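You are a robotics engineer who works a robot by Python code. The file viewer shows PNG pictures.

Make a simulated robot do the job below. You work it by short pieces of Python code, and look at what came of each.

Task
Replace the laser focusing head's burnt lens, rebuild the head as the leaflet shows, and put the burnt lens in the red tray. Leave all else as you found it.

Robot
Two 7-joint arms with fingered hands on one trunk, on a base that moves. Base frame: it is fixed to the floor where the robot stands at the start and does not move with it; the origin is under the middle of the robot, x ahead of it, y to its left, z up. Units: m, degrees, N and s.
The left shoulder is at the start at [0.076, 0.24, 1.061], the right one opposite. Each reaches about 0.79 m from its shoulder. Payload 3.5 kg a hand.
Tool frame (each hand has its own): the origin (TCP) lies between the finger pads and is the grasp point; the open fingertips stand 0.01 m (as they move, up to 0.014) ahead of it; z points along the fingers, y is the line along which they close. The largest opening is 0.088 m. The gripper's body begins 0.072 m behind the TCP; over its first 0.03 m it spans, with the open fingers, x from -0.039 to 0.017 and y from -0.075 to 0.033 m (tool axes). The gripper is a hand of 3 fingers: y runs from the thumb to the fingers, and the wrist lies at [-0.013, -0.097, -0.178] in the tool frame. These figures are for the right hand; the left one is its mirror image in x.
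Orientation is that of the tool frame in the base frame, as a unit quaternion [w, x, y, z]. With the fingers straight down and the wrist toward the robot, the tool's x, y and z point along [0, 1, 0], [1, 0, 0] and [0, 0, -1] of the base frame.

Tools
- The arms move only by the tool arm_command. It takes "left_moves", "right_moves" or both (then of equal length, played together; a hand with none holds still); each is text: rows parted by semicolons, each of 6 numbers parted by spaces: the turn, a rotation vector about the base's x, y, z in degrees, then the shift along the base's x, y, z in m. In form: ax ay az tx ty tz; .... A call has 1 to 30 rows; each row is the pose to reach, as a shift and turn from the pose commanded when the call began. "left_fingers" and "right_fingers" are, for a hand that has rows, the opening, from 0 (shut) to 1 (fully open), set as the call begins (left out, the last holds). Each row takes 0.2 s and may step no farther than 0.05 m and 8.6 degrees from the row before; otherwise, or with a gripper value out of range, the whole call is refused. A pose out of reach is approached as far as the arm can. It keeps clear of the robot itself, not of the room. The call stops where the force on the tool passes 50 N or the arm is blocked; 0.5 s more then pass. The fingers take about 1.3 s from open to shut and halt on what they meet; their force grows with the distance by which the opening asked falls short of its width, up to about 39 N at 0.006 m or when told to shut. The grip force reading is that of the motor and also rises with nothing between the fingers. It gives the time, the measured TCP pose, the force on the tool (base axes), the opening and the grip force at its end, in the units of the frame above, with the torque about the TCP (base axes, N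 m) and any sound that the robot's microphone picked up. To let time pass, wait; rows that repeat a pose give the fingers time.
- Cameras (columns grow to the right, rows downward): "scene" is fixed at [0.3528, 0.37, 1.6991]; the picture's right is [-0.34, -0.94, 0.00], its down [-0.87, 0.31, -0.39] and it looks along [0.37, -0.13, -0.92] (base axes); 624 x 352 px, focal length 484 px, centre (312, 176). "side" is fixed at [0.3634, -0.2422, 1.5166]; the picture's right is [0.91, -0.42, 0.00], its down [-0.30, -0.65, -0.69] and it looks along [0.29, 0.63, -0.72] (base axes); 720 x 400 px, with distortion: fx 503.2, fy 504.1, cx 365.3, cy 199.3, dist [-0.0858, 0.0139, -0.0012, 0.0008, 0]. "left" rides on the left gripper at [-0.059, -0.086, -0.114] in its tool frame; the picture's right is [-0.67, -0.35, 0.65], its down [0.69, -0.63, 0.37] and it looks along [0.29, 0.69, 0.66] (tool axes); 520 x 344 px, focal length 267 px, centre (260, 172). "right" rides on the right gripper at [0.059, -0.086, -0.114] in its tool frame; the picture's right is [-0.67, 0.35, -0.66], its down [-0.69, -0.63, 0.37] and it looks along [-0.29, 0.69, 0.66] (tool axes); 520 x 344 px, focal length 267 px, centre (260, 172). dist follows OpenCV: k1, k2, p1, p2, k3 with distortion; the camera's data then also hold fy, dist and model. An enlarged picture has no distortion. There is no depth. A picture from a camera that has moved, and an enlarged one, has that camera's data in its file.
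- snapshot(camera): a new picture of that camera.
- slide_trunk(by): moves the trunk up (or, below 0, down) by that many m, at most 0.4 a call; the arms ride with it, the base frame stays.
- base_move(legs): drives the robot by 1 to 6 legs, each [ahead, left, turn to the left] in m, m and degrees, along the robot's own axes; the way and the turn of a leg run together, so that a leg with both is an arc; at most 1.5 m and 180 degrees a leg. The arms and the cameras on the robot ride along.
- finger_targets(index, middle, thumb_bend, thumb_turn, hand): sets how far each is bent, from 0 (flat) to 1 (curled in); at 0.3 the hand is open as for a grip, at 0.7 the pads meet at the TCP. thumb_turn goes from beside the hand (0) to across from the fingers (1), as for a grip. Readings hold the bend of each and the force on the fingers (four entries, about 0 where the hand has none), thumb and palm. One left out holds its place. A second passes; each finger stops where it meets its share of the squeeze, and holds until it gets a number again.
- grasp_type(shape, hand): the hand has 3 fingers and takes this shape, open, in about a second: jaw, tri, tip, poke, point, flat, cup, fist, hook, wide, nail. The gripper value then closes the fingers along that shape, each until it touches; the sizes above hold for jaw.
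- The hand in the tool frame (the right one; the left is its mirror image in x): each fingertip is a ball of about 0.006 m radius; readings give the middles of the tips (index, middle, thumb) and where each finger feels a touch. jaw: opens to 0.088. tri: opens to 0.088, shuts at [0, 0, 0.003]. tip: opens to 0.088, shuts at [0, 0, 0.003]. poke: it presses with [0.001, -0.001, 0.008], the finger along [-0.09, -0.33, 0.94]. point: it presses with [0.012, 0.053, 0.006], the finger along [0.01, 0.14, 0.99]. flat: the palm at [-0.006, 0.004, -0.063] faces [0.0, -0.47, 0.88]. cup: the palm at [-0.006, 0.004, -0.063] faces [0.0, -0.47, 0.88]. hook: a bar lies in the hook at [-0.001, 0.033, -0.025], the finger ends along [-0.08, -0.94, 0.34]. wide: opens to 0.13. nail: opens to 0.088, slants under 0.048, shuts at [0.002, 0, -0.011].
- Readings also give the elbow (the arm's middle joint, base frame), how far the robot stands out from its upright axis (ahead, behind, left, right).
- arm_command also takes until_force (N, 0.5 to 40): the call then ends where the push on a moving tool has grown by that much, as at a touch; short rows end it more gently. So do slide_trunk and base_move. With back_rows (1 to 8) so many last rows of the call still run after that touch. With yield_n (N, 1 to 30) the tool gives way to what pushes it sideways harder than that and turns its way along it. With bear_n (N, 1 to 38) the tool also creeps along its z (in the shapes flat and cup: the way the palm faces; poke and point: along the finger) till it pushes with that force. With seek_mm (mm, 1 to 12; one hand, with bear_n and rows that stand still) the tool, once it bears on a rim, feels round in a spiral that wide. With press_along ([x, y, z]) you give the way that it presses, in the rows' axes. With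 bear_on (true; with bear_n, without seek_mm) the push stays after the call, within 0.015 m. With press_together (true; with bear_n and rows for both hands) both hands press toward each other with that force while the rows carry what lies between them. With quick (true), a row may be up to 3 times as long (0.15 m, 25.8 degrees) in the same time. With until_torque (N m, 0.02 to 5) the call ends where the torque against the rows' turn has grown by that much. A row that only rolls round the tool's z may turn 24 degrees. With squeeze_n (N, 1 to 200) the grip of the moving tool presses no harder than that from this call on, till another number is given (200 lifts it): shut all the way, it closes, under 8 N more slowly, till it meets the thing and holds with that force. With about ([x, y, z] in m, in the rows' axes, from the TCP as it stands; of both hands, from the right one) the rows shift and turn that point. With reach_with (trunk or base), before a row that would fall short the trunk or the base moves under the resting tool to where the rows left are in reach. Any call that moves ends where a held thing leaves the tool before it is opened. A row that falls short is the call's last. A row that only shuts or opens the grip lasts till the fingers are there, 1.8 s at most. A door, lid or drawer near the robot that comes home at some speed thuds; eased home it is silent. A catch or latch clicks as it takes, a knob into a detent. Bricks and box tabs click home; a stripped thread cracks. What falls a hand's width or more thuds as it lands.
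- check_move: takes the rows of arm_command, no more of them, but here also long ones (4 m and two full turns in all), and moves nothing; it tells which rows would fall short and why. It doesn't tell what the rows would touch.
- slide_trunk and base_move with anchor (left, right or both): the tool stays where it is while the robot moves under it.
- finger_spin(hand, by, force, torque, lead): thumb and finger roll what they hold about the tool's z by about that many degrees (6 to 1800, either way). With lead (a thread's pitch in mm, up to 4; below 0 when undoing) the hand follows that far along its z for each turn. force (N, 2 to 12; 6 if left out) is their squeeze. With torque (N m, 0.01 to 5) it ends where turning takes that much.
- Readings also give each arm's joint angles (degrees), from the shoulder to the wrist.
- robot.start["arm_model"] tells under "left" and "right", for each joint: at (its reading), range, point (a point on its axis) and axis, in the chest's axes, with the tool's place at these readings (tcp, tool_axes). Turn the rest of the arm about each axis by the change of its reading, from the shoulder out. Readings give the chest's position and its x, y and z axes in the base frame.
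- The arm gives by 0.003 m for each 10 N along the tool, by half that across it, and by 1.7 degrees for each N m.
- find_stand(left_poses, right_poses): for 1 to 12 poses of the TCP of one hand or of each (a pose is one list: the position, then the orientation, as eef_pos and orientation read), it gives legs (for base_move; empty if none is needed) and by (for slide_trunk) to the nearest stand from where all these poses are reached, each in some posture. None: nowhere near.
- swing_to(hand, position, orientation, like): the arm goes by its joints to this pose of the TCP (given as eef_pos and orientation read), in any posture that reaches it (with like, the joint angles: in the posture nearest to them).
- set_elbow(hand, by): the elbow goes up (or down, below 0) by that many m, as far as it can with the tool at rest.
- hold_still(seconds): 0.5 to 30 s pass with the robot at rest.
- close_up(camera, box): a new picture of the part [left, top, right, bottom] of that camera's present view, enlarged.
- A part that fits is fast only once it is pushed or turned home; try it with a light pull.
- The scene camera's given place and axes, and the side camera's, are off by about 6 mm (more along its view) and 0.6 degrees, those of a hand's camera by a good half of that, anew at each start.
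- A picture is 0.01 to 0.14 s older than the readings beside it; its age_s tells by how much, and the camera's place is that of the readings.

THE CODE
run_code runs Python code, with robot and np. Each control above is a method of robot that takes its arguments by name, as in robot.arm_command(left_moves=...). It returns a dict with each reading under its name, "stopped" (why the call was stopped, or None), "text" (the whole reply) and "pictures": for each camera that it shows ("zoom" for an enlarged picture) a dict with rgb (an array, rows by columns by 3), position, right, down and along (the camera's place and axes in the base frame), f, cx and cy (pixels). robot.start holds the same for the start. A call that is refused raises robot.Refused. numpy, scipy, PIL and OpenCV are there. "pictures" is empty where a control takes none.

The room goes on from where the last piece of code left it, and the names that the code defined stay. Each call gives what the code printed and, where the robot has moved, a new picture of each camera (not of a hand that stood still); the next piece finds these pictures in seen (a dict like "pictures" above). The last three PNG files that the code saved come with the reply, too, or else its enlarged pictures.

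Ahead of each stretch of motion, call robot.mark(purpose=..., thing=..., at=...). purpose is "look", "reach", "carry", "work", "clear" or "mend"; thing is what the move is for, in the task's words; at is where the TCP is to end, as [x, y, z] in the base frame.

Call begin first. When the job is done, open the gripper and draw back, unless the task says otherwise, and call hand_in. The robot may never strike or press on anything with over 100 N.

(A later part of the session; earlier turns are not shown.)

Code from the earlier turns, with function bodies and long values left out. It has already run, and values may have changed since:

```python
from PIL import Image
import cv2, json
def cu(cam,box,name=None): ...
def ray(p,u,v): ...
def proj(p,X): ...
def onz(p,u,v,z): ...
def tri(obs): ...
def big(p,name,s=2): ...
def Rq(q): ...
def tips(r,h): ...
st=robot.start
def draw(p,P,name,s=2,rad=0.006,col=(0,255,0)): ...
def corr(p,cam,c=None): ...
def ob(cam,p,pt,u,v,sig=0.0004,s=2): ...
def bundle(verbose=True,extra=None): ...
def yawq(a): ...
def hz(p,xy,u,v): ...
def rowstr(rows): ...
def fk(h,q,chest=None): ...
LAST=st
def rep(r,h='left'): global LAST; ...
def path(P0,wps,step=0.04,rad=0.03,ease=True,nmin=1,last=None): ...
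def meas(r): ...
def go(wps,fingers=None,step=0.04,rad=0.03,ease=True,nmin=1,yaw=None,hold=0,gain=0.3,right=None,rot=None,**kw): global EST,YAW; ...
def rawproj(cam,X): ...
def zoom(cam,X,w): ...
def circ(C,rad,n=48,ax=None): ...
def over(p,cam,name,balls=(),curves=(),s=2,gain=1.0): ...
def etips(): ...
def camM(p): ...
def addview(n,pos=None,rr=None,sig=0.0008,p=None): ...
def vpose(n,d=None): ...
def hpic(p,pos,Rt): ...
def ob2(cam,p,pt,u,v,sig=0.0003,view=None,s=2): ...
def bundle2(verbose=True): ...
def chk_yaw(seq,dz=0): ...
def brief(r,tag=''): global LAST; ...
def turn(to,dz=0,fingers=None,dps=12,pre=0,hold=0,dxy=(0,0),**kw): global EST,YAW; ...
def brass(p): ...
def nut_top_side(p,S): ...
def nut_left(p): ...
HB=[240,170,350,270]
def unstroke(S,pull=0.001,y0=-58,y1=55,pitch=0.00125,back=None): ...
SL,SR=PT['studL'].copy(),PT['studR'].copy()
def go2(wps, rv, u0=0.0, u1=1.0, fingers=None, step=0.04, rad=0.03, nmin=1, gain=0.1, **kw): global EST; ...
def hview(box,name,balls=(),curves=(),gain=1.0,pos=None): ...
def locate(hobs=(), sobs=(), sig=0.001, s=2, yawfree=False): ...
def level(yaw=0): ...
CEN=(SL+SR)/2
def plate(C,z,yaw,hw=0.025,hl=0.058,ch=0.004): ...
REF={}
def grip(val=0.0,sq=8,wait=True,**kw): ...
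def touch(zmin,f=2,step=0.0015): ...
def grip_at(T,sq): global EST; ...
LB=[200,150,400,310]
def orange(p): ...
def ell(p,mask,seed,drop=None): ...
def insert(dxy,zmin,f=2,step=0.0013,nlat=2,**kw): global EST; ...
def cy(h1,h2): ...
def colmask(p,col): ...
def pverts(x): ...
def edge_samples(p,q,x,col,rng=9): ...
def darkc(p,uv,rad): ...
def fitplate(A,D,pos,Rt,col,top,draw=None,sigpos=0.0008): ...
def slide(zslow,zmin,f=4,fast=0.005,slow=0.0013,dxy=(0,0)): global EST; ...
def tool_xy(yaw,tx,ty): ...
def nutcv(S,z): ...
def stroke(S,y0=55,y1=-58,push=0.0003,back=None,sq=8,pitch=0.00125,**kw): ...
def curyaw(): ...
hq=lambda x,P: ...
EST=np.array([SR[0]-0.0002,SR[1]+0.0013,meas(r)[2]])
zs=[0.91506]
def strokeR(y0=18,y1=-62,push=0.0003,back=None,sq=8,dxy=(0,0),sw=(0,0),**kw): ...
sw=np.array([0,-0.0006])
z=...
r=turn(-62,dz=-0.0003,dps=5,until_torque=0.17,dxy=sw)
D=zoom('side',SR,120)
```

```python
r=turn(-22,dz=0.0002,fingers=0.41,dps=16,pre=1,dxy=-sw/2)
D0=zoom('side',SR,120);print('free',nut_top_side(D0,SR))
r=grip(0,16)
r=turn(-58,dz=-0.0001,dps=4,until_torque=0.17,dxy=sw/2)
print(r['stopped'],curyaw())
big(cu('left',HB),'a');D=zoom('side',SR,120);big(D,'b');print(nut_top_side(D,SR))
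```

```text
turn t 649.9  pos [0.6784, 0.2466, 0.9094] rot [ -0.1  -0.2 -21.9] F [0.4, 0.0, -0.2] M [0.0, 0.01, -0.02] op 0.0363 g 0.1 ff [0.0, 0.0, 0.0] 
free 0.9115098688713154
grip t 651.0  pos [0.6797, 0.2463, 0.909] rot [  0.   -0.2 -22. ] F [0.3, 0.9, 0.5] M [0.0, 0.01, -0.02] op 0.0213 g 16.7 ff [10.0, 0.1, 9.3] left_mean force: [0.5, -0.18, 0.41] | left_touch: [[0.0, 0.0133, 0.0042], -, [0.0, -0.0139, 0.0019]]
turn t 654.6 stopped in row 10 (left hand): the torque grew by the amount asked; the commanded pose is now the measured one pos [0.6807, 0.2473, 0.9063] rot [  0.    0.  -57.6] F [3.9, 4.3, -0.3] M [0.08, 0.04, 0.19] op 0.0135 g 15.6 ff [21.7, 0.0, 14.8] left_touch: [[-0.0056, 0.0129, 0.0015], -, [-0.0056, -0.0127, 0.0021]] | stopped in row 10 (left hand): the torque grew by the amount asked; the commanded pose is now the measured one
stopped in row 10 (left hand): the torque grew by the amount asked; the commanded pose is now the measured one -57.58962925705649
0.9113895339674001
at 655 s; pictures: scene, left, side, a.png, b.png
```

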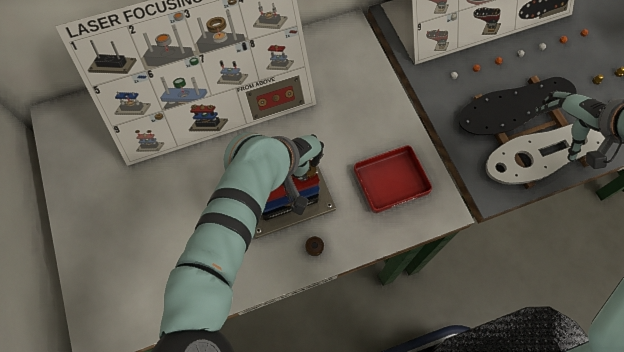

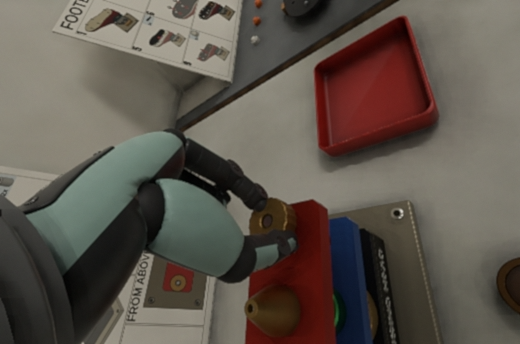

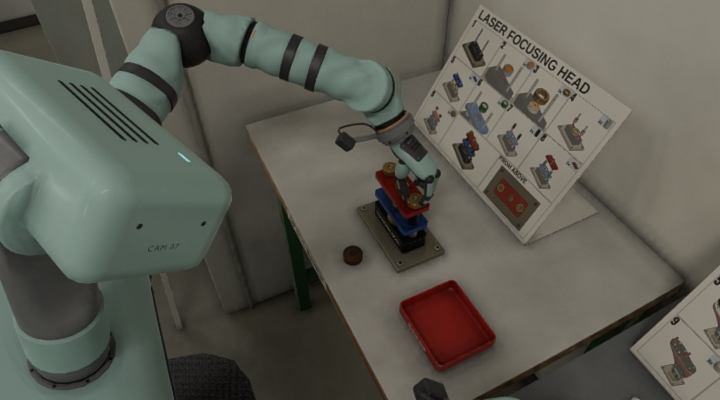

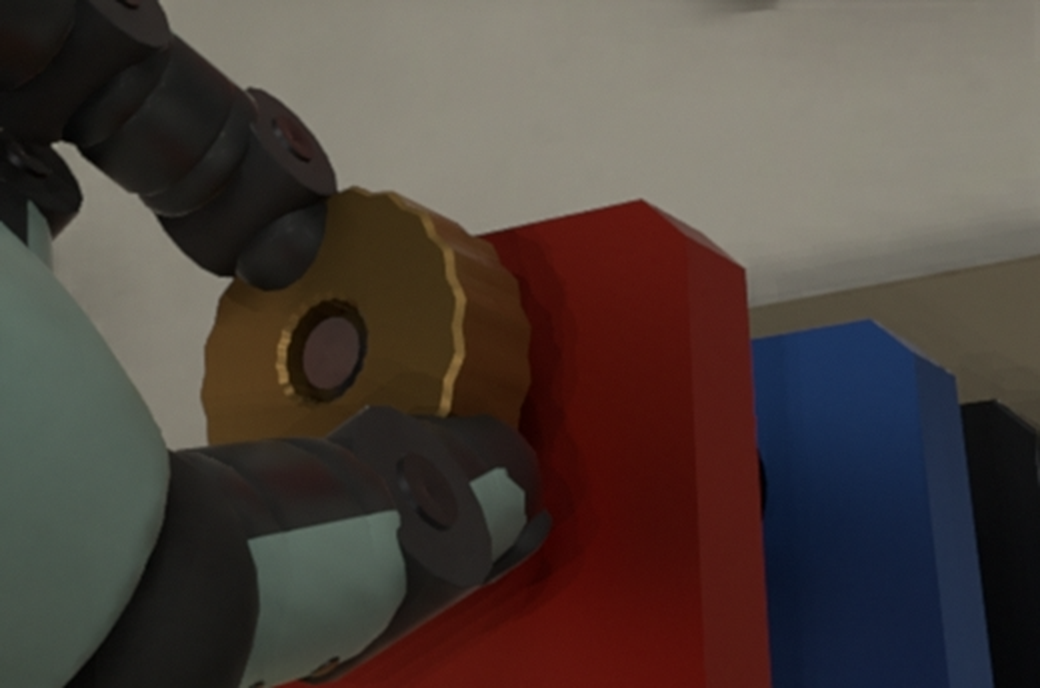

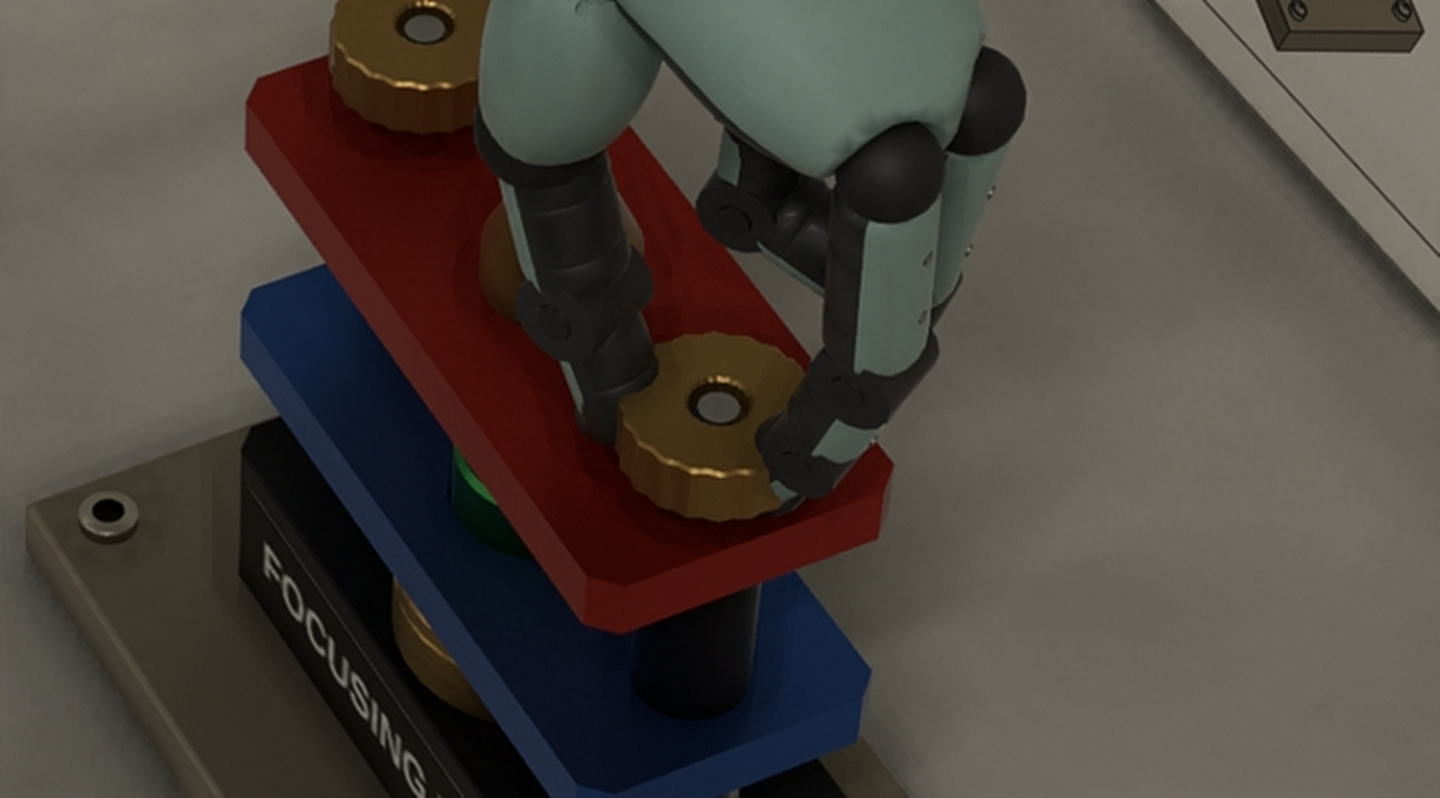

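```python
D=zoom('side',[0.5705,0.269,0.79],120);Dq=over(D,'side','a',curves=[circ([0.5705,0.269,0.795],0.018),circ([0.5705,0.269,0.78],0.018)],gain=1.4)
Sz=zoom('scene',[0.65,0.075,0.79],160);Sq=over(Sz,'scene','b',[([0.65,0.075,0.783],0.018)],gain=1.2)
D2=zoom('side',[0.65,0.075,0.79],200);D2q=over(D2,'side','c',[([0.65,0.075,0.783],0.018)],gain=1.2)
```

```text
at 655 s; pictures: a.png, b.png, c.png
```

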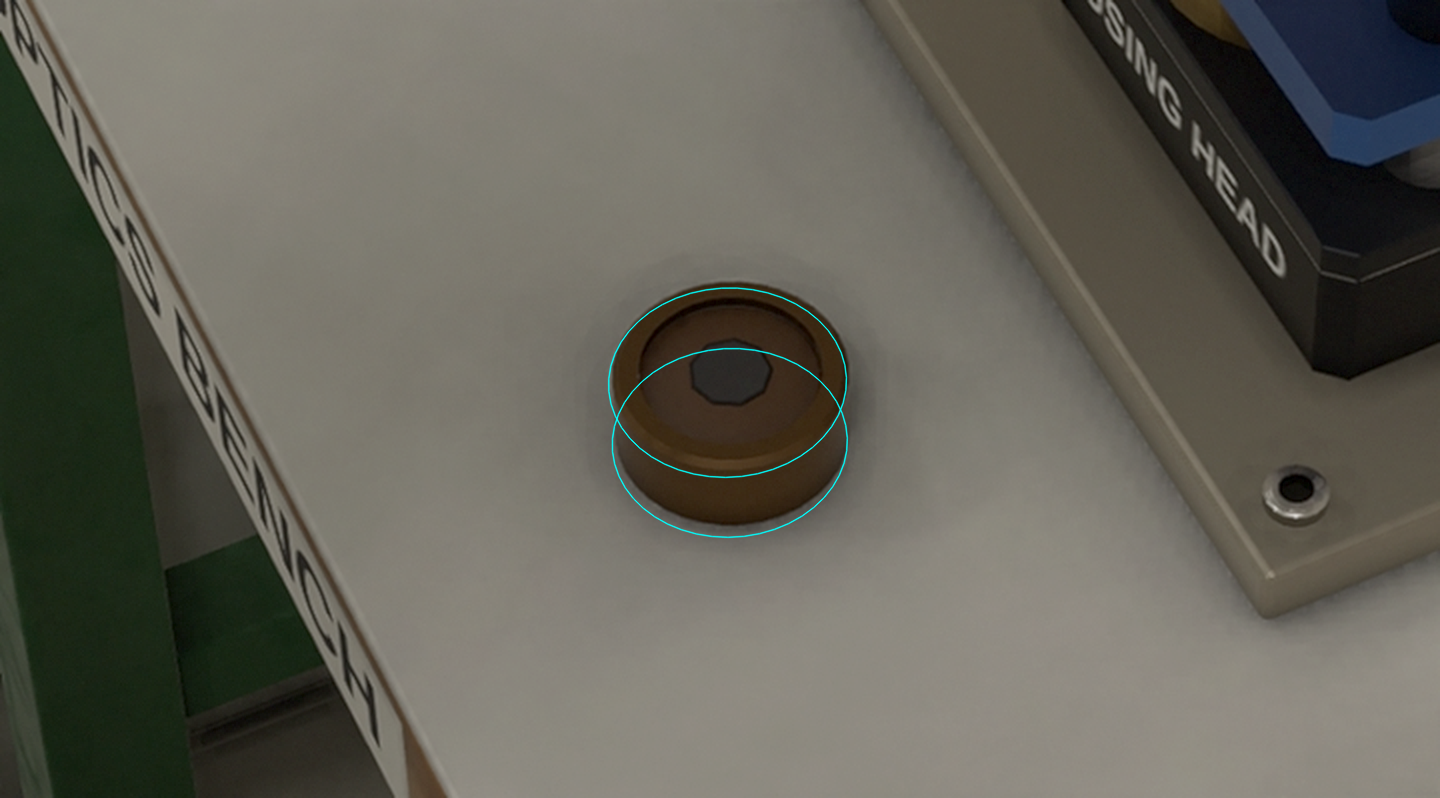

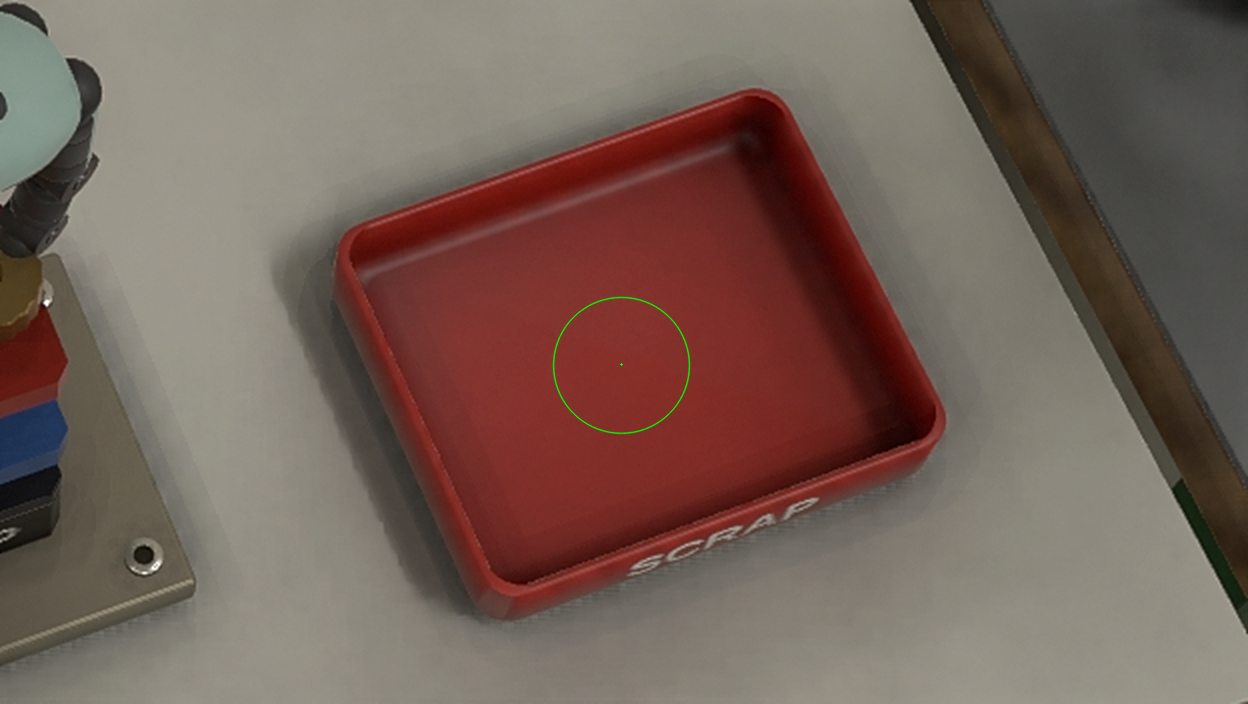

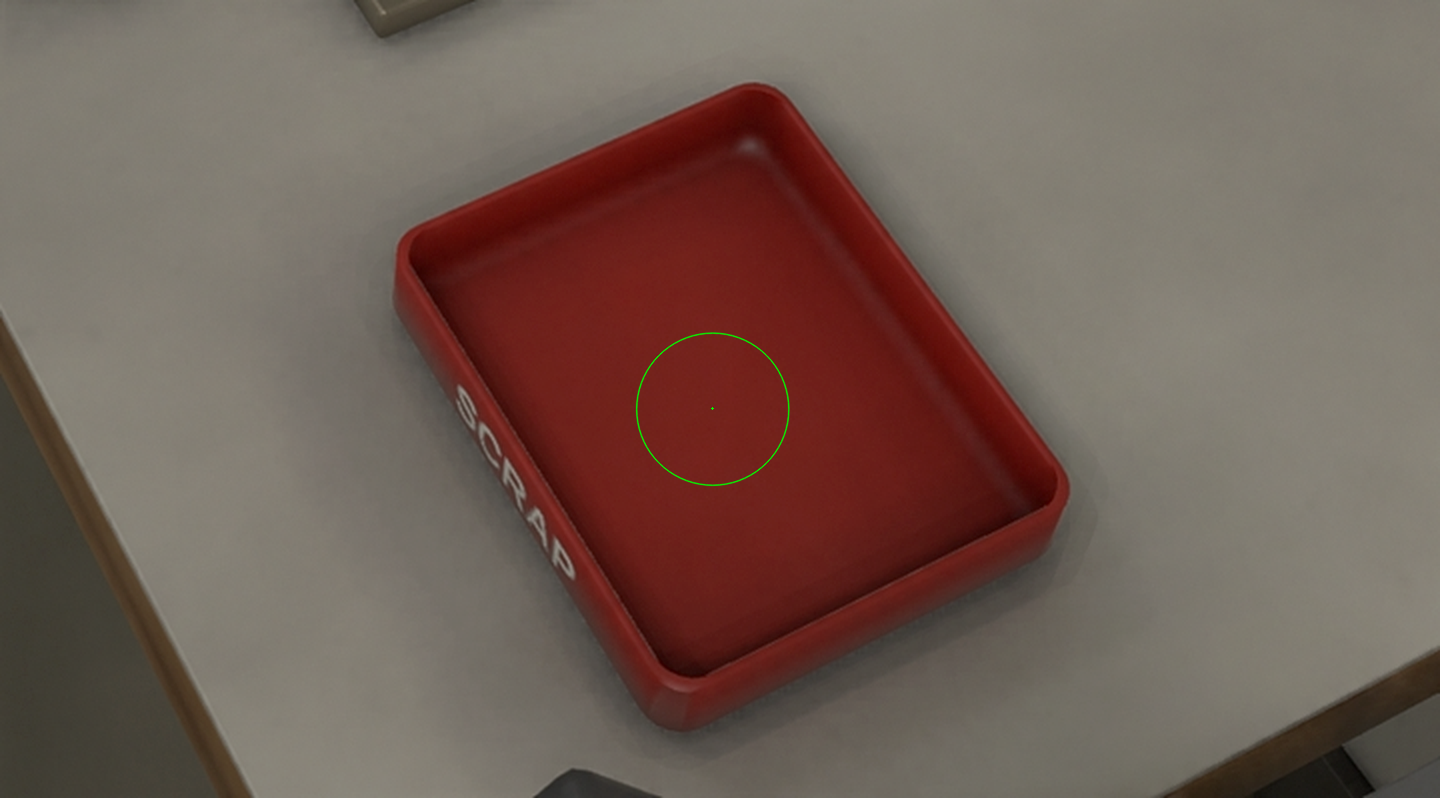

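```python
BL=onz(Dq,730/2,374/2,0.795);print('lens',BL)
cs=[tri([(Sq,a[0]/2,a[1]/2),(D2q,b[0]/2,b[1]/2)]) for a,b in (((345,232),(765,84)),((770,92),(1068,490)),((942,432),(672,690)),((500,598),(400,245)))]
for c in cs: print(c)
TC=np.mean([c[0] for c in cs],0);print('tray',TC)
EST=np.array([0.6795,0.2468,0.9080]);YAW=-57.6
def chk(P):
    rows=[[0,0,yw-YAW,*(np.array(p)-EST)] for p,yw in P]
    print(robot.check_move(left_moves=rowstr(rows))['text'][:900])
chk([([0.6795,0.2468,0.95],-50),([0.59,0.265,0.94],-30),([0.572,0.27,0.83],-30),([0.572,0.27,0.794],-30),([0.572,0.26,0.86],-30),([0.60,0.16,0.86],-35),([TC[0]-0.003,TC[1]+0.01,0.85],-40),([TC[0]-0.003,TC[1]+0.01,0.796],-40),([TC[0]-0.003,TC[1]+0.01,0.88],-40),([0.55,0.2,0.97],-20)])
```

```text
lens [0.5714 0.2701 0.795 ]
(array([0.7001, 0.136 , 0.8067]), [0.001, 0.001])
(array([0.7021, 0.0135, 0.8061]), [0.0003, 0.0003])
(array([0.5984, 0.0113, 0.8042]), [0.0001, 0.0001])
(array([0.5963, 0.1354, 0.803 ]), [0.001, 0.001])
tray [0.6492 0.0741 0.805 ]
left hand would fall short: row 7, 8, 9, 10 (row 7: joint 1, 2 at its end (1 is at the shoulder); short by 0.076 m and 4.0 degrees; another posture of the arm reaches the last pose; with reach_with the robot looks for a place from which the rows are in reach)
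left fingertips at the last pose, as now bent (base frame): [[0.557, 0.193, 0.967], [0.551, 0.207, 1.02], [0.535, 0.2, 0.968]]
at 655 s; pictures: scene, side
```

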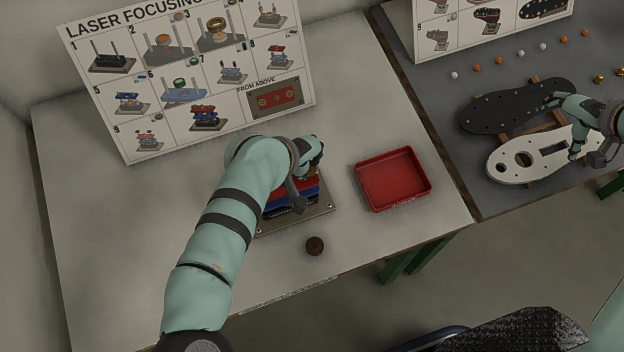

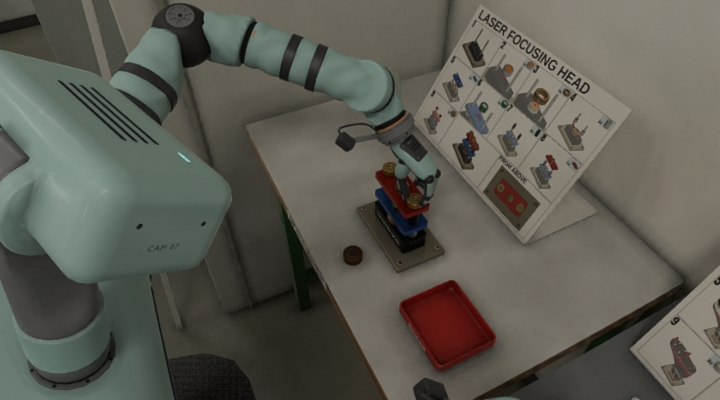

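```python
for y0,y1,ty in ((-45,-60,0.085),(-58,-75,0.085),(-58,-90,0.085),(-58,-75,0.095),(-58,-90,0.095)):
    print('---',y0,y1,ty)
    chk([([0.6795,0.2468,0.95],-57),([0.59,0.265,0.94],y0),([0.572,0.27,0.83],y0),([0.572,0.27,0.794],y0),([0.572,0.26,0.86],y0),([0.60,0.16,0.86],(y0+y1)/2),([0.647,ty,0.85],y1),([0.647,ty,0.796],y1),([0.647,ty,0.88],y1),([0.57,0.16,0.97],y1)])
```

```text
--- -45 -60 0.085
left hand would fall short: row 7, 8, 9, 10 (row 7: joint 1, 2 at its end (1 is at the shoulder); short by 0.07 m and 6.0 degrees; another posture of the arm reaches the last pose; with reach_with the robot looks for a place from which the rows are in reach)
left fingertips at the last pose, as now bent (base frame): [[0.571, 0.15, 0.967], [0.575, 0.165, 1.02], [0.559, 0.169, 0.968]]
--- -58 -75 0.085
left hand would fall short: row 7, 8, 9, 10 (row 7: joint 1, 2 at its end (1 is at the shoulder); short by 0.076 m and 7.0 degrees; another posture of the arm reaches the last pose; with reach_with the robot looks for a place from which the rows are in reach)
left fingertips at the last pose, as now bent (base frame): [[0.569, 0.15, 0.967], [0.576, 0.163, 1.02], [0.562, 0.172, 0.968]]
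--- -58 -90 0.085
left hand would fall short: row 7, 8, 9, 10 (row 7: joint 1, 2 at its end (1 is at the shoulder); short by 0.082 m and 15.0 degrees; another posture of the arm reaches the last pose; with reach_with the robot looks for a place from which the rows are in reach)
left fingertips at the last pose, as now bent (base frame): [[0.566, 0.15, 0.967], [0.577, 0.162, 1.02], [0.565, 0.173, 0.968]]
--- -58 -75 0.095
left hand would fall short: row 7, 8, 9, 10 (row 7: joint 1, 2 at its end (1 is at the shoulder); short by 0.068 m and 7.0 degrees; another posture of the arm reaches the last pose; with reach_with the robot looks for a place from which the rows are in reach)
left fingertips at the last pose, as now bent (base frame): [[0.569, 0.15, 0.967], [0.576, 0.163, 1.02], [0.562, 0.172, 0.968]]
--- -58 -90 0.095
left hand would fall short: row 7, 8, 9, 10 (row 7: joint 1, 2 at its end (1 is at the shoulder); short by 0.074 m and 15.0 degrees; another posture of the arm reaches the last pose; with reach_with the robot looks for a place from which the rows are in reach)
left fingertips at the last pose, as now bent (base frame): [[0.566, 0.15, 0.967], [0.577, 0.162, 1.02], [0.565, 0.173, 0.968]]
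at 655 s; pictures: scene, side
```

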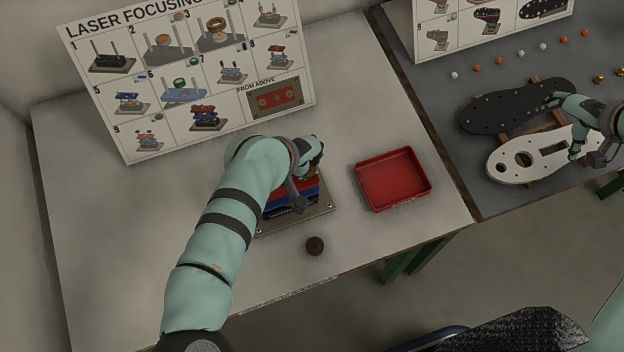

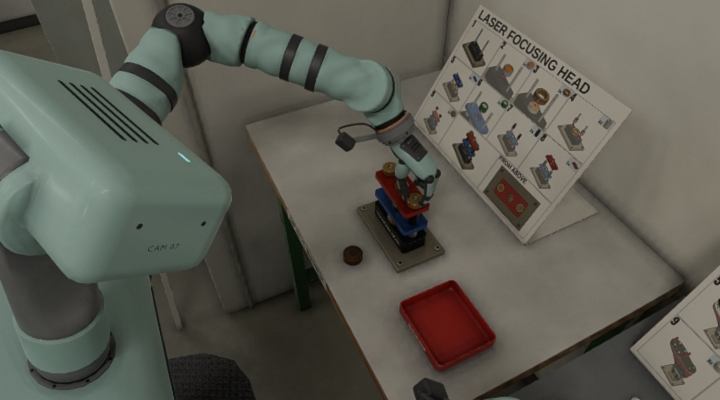

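```python
qq=lambda y:[float(v) for v in yawq(y)]
print(qq(-30))
print(robot.find_stand(left_poses=[[0.647,0.08,0.796,*qq(-30)],[0.647,0.08,0.87,*qq(-30)]])['text'][:400])
for sh in (0.10,0.12,0.14):
    print('--- shift',sh)
    chk([([0.6795,0.2468,0.95],-50),([0.59,0.265,0.94],-25),([0.572,0.27,0.83],-25),([0.572,0.27,0.794],-25),([0.572,0.27,0.86],-25),([0.647,0.08+sh,0.85],-30),([0.647,0.08+sh,0.796],-30),([0.647,0.08+sh,0.88],-30),([0.57,0.12+sh,0.95],-25)])
p=robot.snapshot(camera='right')['pictures']['right'];big(p,'a')
Sz=cu('scene',[400,20,624,220]);big(Sz,'b')
```

```text
[0.0, 0.8660254037844387, 0.5000000000000001, 0.0]
legs: []
by: 0.0
--- shift 0.1
left hand would fall short: row 7, 8 (row 7: joint 1, 2 at its end (1 is at the shoulder); short by 0.051 m and 0.0 degrees; another posture of the arm reaches the last pose; with reach_with the robot looks for a place from which the rows are in reach)
left fingertips at the last pose, as now bent (base frame): [[0.577, 0.212, 0.947], [0.571, 0.227, 1.0], [0.556, 0.221, 0.948]]
--- shift 0.12
left hand would fall short: row 7 (row 7: joint 1, 2 at its end (1 is at the shoulder); short by 0.025 m and 0.0 degrees; another posture of the arm reaches the last pose; with reach_with the robot looks for a place from which the rows are in reach)
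left fingertips at the last pose, as now bent (base frame): [[0.577, 0.232, 0.947], [0.571, 0.247, 1.0], [0.556, 0.241, 0.948]]
--- shift 0.14
every row is in reach
left fingertips at the last pose, as now bent (base frame): [[0.577, 0.252, 0.947], [0.571, 0.267, 1.0], [0.556, 0.261, 0.948]]
at 655 s; pictures: scene, side, a.png, b.png
```

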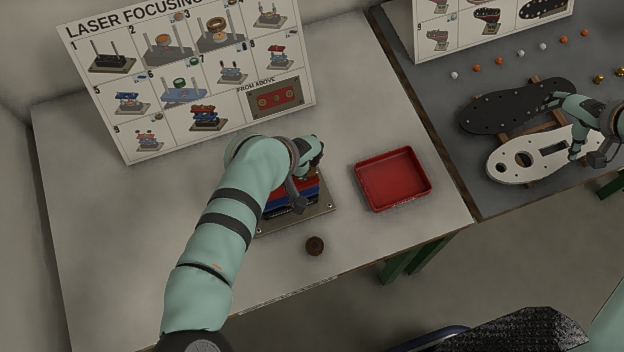

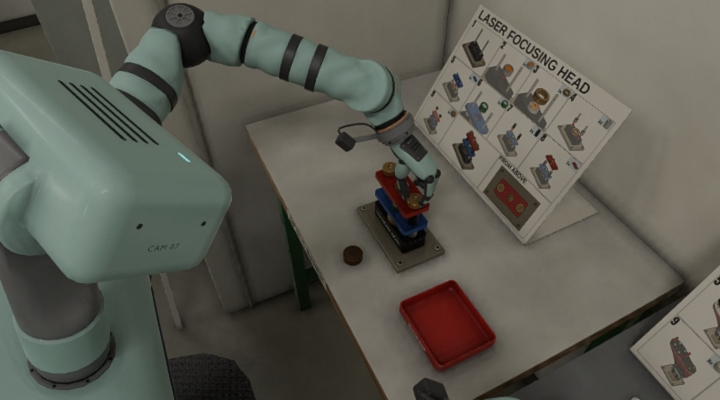

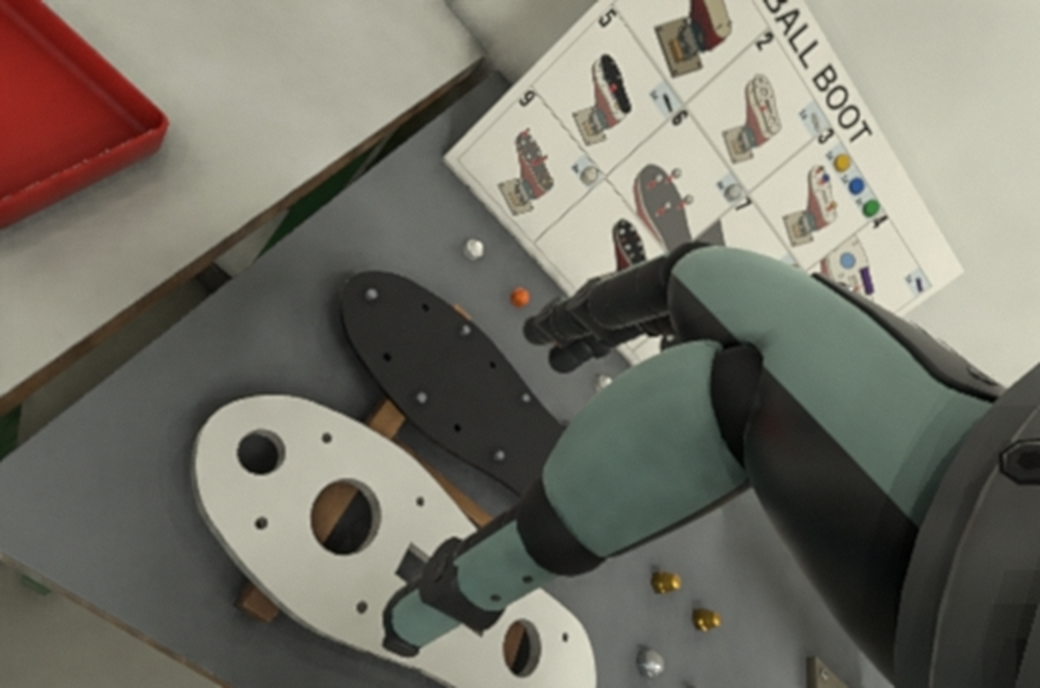

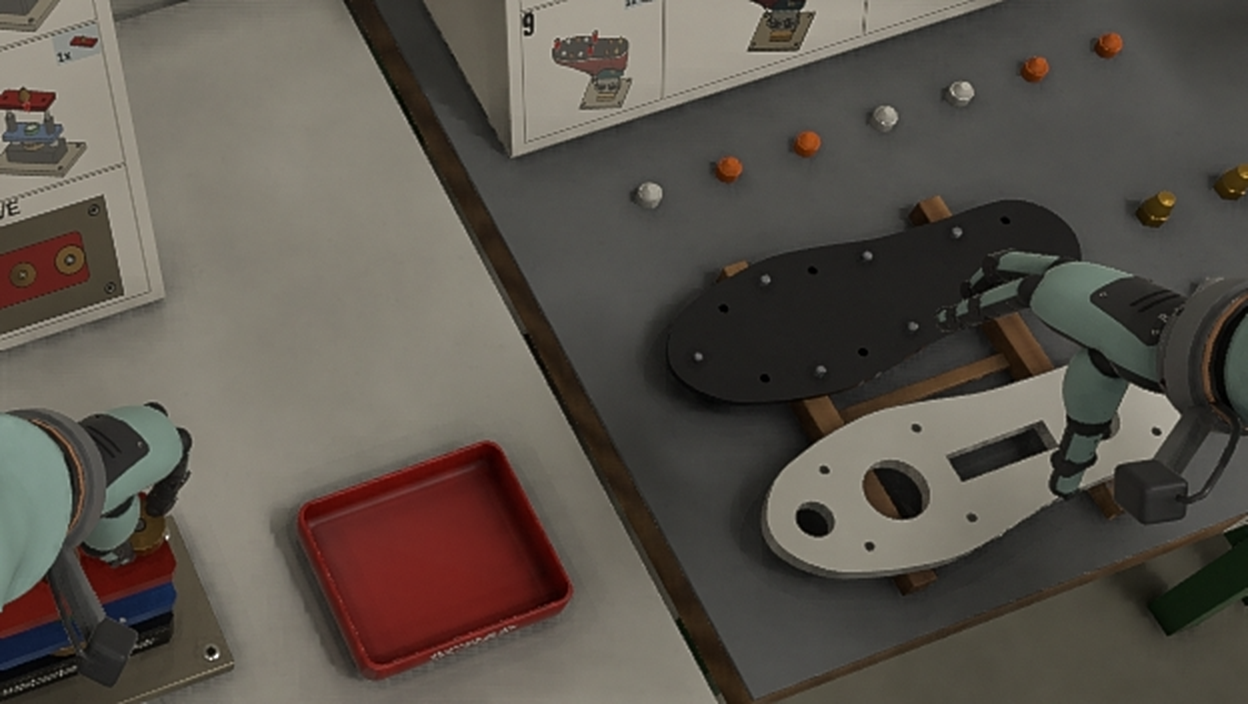

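```python
p0=st['pictures']['right'];big(p0,'a');print(p0['position'],p['position'])
P0=corr(p0,'right');P1=corr(p,'right')
for z in (0.70,0.74,0.78): print(z,onz(P1,812/2,656/2,z))
Sq2=corr(Sz,'scene')
print('white plate hole',tri([(Sq2,815/2,520/2),(P1,260/2,451/2)]),'ball',tri([(Sq2,650/2,195/2),(P1,474/2,248/2)]))
```

```text
[0.3864 0.0765 1.0772] [ 0.4912 -0.1173  1.0803]
0.7 [ 0.8733 -0.8958  0.7   ]
0.74 [ 0.8334 -0.8144  0.74  ]
0.78 [ 0.7935 -0.7331  0.78  ]
white plate hole (array([ 0.5938, -0.142 ,  0.8063]), [0.0003, 0.0003]) ball (array([ 0.8385, -0.1626,  0.7886]), [0.0007, 0.0007])
at 655 s; pictures: a.png
```

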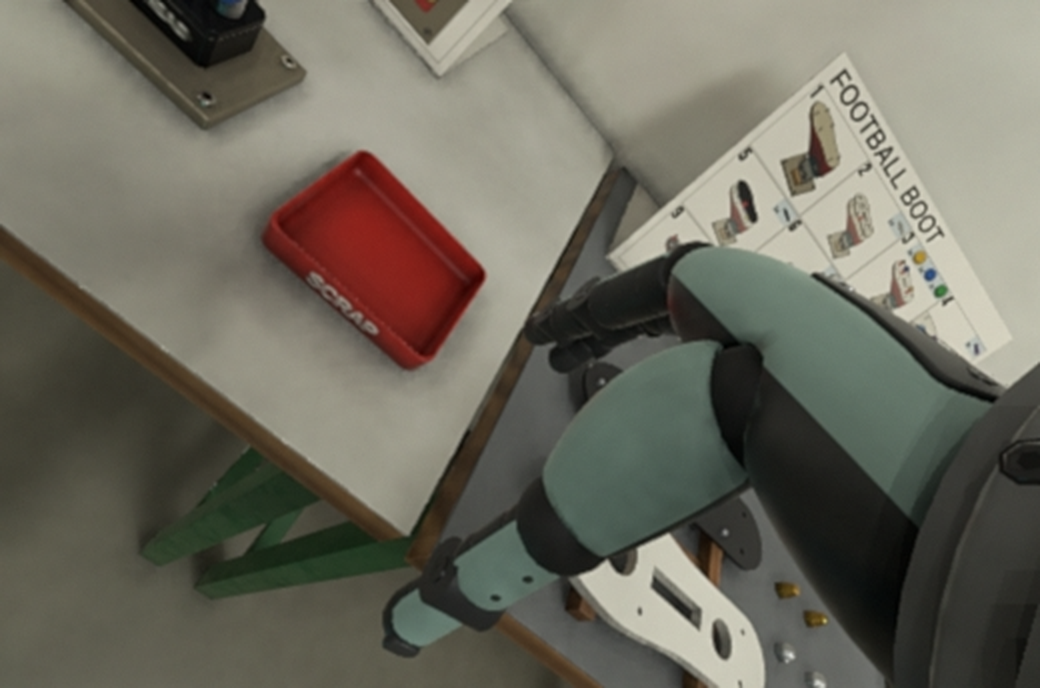

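```python
robot.mark(purpose='clear',thing='right thumb nut',at=[0.6795,0.2468,0.945])
r=grip(0.41,8)
if LAST['left_finger forces'][0]>0.6 or LAST['left_opening']<0.032: r=brief(robot.hold_still(seconds=0.5),'wait')
print('free',nut_top_side(zoom('side',SR,120),SR))
r=go([[EST[0],EST[1],0.935]],step=0.015,gain=0.3)
T=np.array([BL[0],BL[1],0.82])
robot.mark(purpose='reach',thing='burnt lens',at=[T[0],T[1],0.7925])
r=go2([[0.672,0.248,0.95],[0.58,0.268,0.935],T],level(-25),u0=0.05,u1=0.8,step=0.035,rad=0.025,fingers=0.56);YAW=-25
CV=[circ([BL[0],BL[1],0.795],0.018)]
q,A=hview(LB,'a',curves=CV,gain=1.2)
D=zoom('side',[CEN[0],CEN[1],0.86],150);big(D,'b')
```

```text
grip t 656.9  pos [0.6806, 0.2469, 0.9067] rot [  0.    0.  -57.6] F [0.3, -1.0, 1.0] M [-0.03, 0.03, 0.01] op 0.0367 g 0.1 ff [0.0, 0.0, 0.1] left_mean force: [-0.66, 0.98, -0.28]
free 0.9115453524523885
t 658.3 stop: None pos [0.6799, 0.2465, 0.9343] rot [ -0.1   0.1 -57.6] F [0.1, 0.0, 0.5] M [0.02, 0.03, -0.02] open 0.036 grip 0.0 ff [0.1, 0.0, 0.1, 0.1, 0.1, 0.1]
   tips [[-0.0003, 0.0239, 0.0029], [0.0072, -0.0035, -0.0398], [-0.0004, -0.0241, 0.0021]] elbow [0.3885, 0.4672, 1.1823]
   >> left joints allow a turn about the tool's z of: [20.0, -30.0]
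   target [0.6795 0.2468 0.935 ] meas-target mm [ 0.4 -0.3 -0.7] EST [0.6796 0.2467 0.9348]
t 661.1 stop: None pos [0.5714, 0.2701, 0.8197] rot [  0.1  -0.1 -25.2] F [0.2, -0.5, 0.1] M [0.03, -0.01, -0.04] open 0.048 grip 0.0 ff [0.0, 0.0, 0.0, 0.1, 0.0, 0.1]
   tips [[-0.0003, 0.0298, 0.0032], [0.0072, -0.0035, -0.0398], [0.0007, -0.0316, 0.0016]] elbow [0.3505, 0.5025, 1.1814]
   >> left joints allow a turn about the tool's z of: [20.0, -60.0]
   target [0.5714 0.2701 0.82  ] meas-target mm [-0.  -0.  -0.3] EST [0.5714 0.2701 0.82  ]
at 661 s; pictures: scene, left, side, a.png, b.png
```

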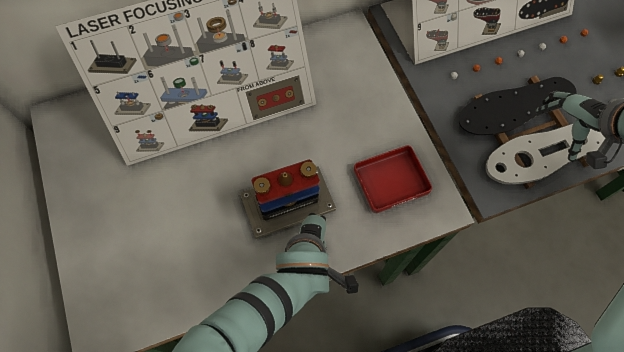

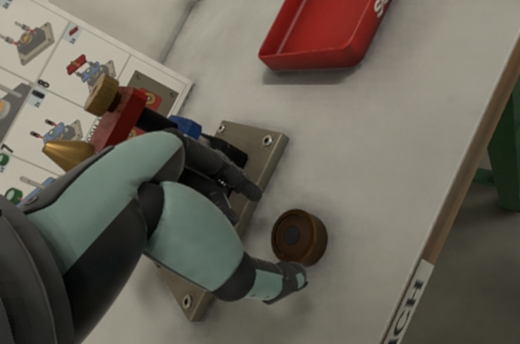

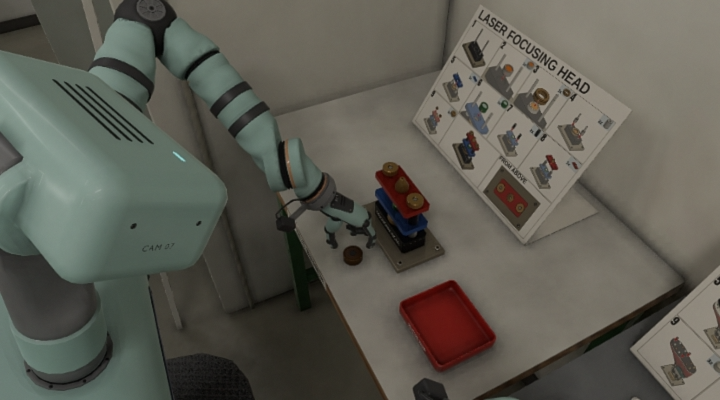

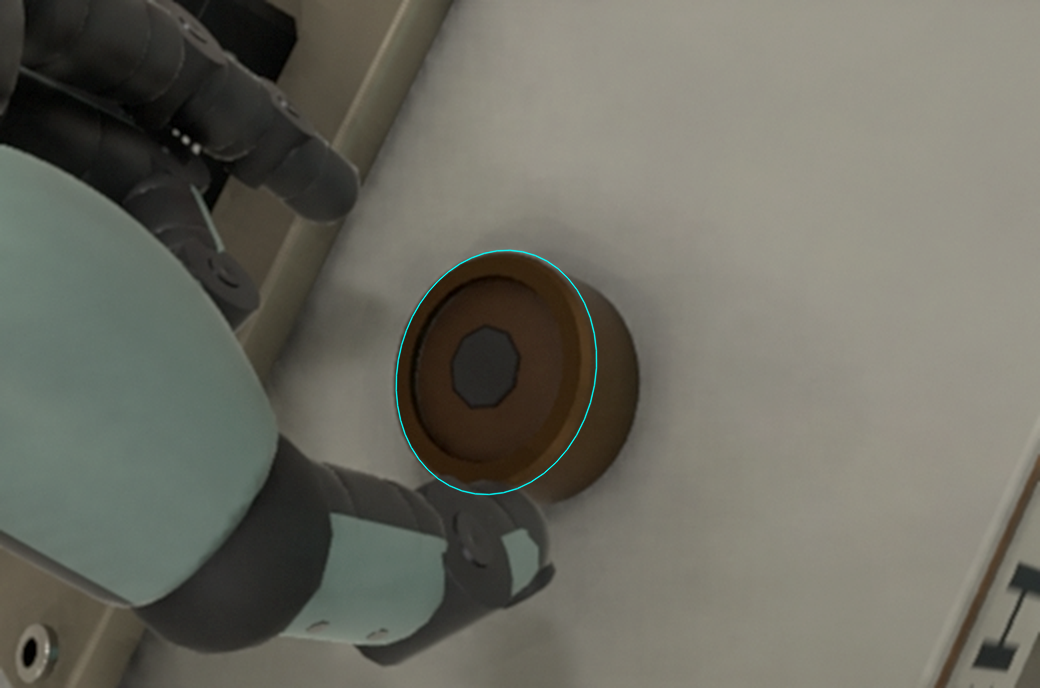

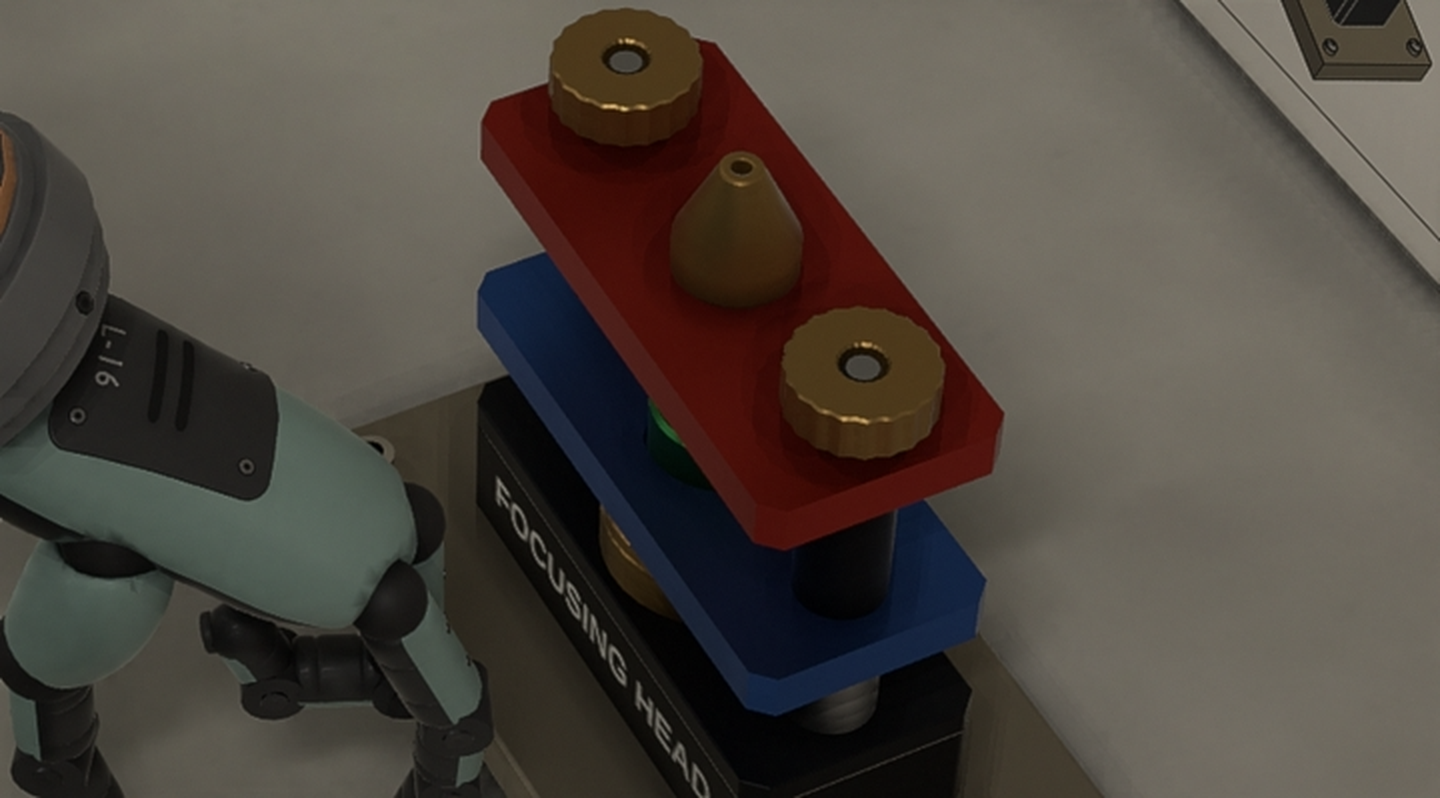

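```python
for S,n in ((SL,'L'),(SR,'R')):
    print(n,[round(nut_top_side(zoom('side',S,120),S),5) for _ in range(3)])
print([k for k in REF])
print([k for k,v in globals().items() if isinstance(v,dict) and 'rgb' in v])
big(zoom('scene',[CEN[0],CEN[1],0.88],104),'a')
```

```text
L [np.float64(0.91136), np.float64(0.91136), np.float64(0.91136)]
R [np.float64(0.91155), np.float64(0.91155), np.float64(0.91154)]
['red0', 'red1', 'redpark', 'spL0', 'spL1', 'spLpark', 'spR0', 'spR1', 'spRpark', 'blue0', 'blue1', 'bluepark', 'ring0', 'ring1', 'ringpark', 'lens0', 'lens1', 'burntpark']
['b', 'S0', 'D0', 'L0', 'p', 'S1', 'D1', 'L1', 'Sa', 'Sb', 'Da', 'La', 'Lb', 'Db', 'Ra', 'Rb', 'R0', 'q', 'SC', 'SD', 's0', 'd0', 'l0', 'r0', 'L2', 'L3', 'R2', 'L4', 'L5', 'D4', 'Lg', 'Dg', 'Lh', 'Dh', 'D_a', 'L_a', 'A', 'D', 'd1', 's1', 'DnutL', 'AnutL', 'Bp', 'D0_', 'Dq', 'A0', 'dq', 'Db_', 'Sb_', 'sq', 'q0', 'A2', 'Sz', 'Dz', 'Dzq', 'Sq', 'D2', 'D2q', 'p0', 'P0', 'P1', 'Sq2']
at 661 s; pictures: a.png
```

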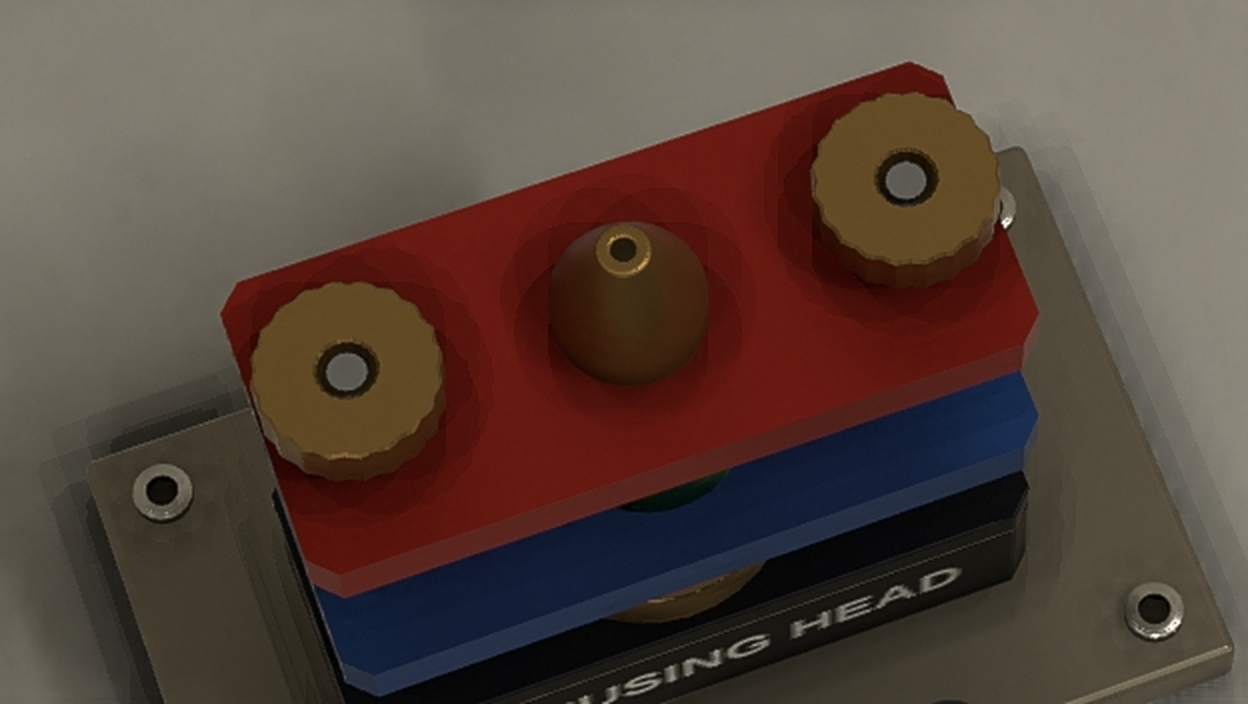

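```python
names=[k for k in ('D1','Da','Db','SD','d0','D4','Dg','Dh','D_a','d1','DnutL','D0_') if k in globals()]
for k in names:
    P=globals()[k];print(k,P['rgb'].shape,P['f'],P['cx'],P['cy'],np.round(P['position'],3))
tiles=[]
for k in names:
    P=globals()[k];im=Image.fromarray(P['rgb']).resize((360,200));im=np.array(im).copy();cv2.putText(im,k,(5,20),0,0.7,(0,255,255),2);tiles.append(im)
while len(tiles)%4: tiles.append(np.zeros_like(tiles[0]))
Image.fromarray(np.vstack([np.hstack(tiles[i:i+4]) for i in range(0,len(tiles),4)])).save('a.png')
```

```text
D1 (399, 720, 3) 2981.2 510.9 500.7 [ 0.363 -0.242  1.517]
Da (399, 720, 3) 2923.7 1275.8 586.3 [ 0.363 -0.242  1.517]
Db (399, 720, 3) 2928.1 126.1 -499.6 [ 0.363 -0.242  1.517]
SD (400, 720, 3) 503.2 365.3 199.3 [ 0.357 -0.249  1.519]
d0 (399, 720, 3) 1667.7 237.8 143.4 [ 0.358 -0.249  1.518]
D4 (399, 720, 3) 2989.0 212.6 430.1 [ 0.363 -0.242  1.517]
Dg (399, 720, 3) 2989.0 212.6 394.3 [ 0.363 -0.242  1.517]
Dh (399, 720, 3) 2989.0 212.6 394.3 [ 0.363 -0.242  1.517]
D_a (399, 720, 3) 2989.0 212.6 394.3 [ 0.363 -0.242  1.517]
d1 (399, 720, 3) 2981.2 510.9 500.7 [ 0.358 -0.249  1.518]
DnutL (399, 720, 3) 2992.8 403.7 239.4 [ 0.363 -0.242  1.517]
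D0_ (399, 720, 3) 2973.5 356.0 -240.6 [ 0.363 -0.242  1.517]
at 661 s; pictures: a.png
```

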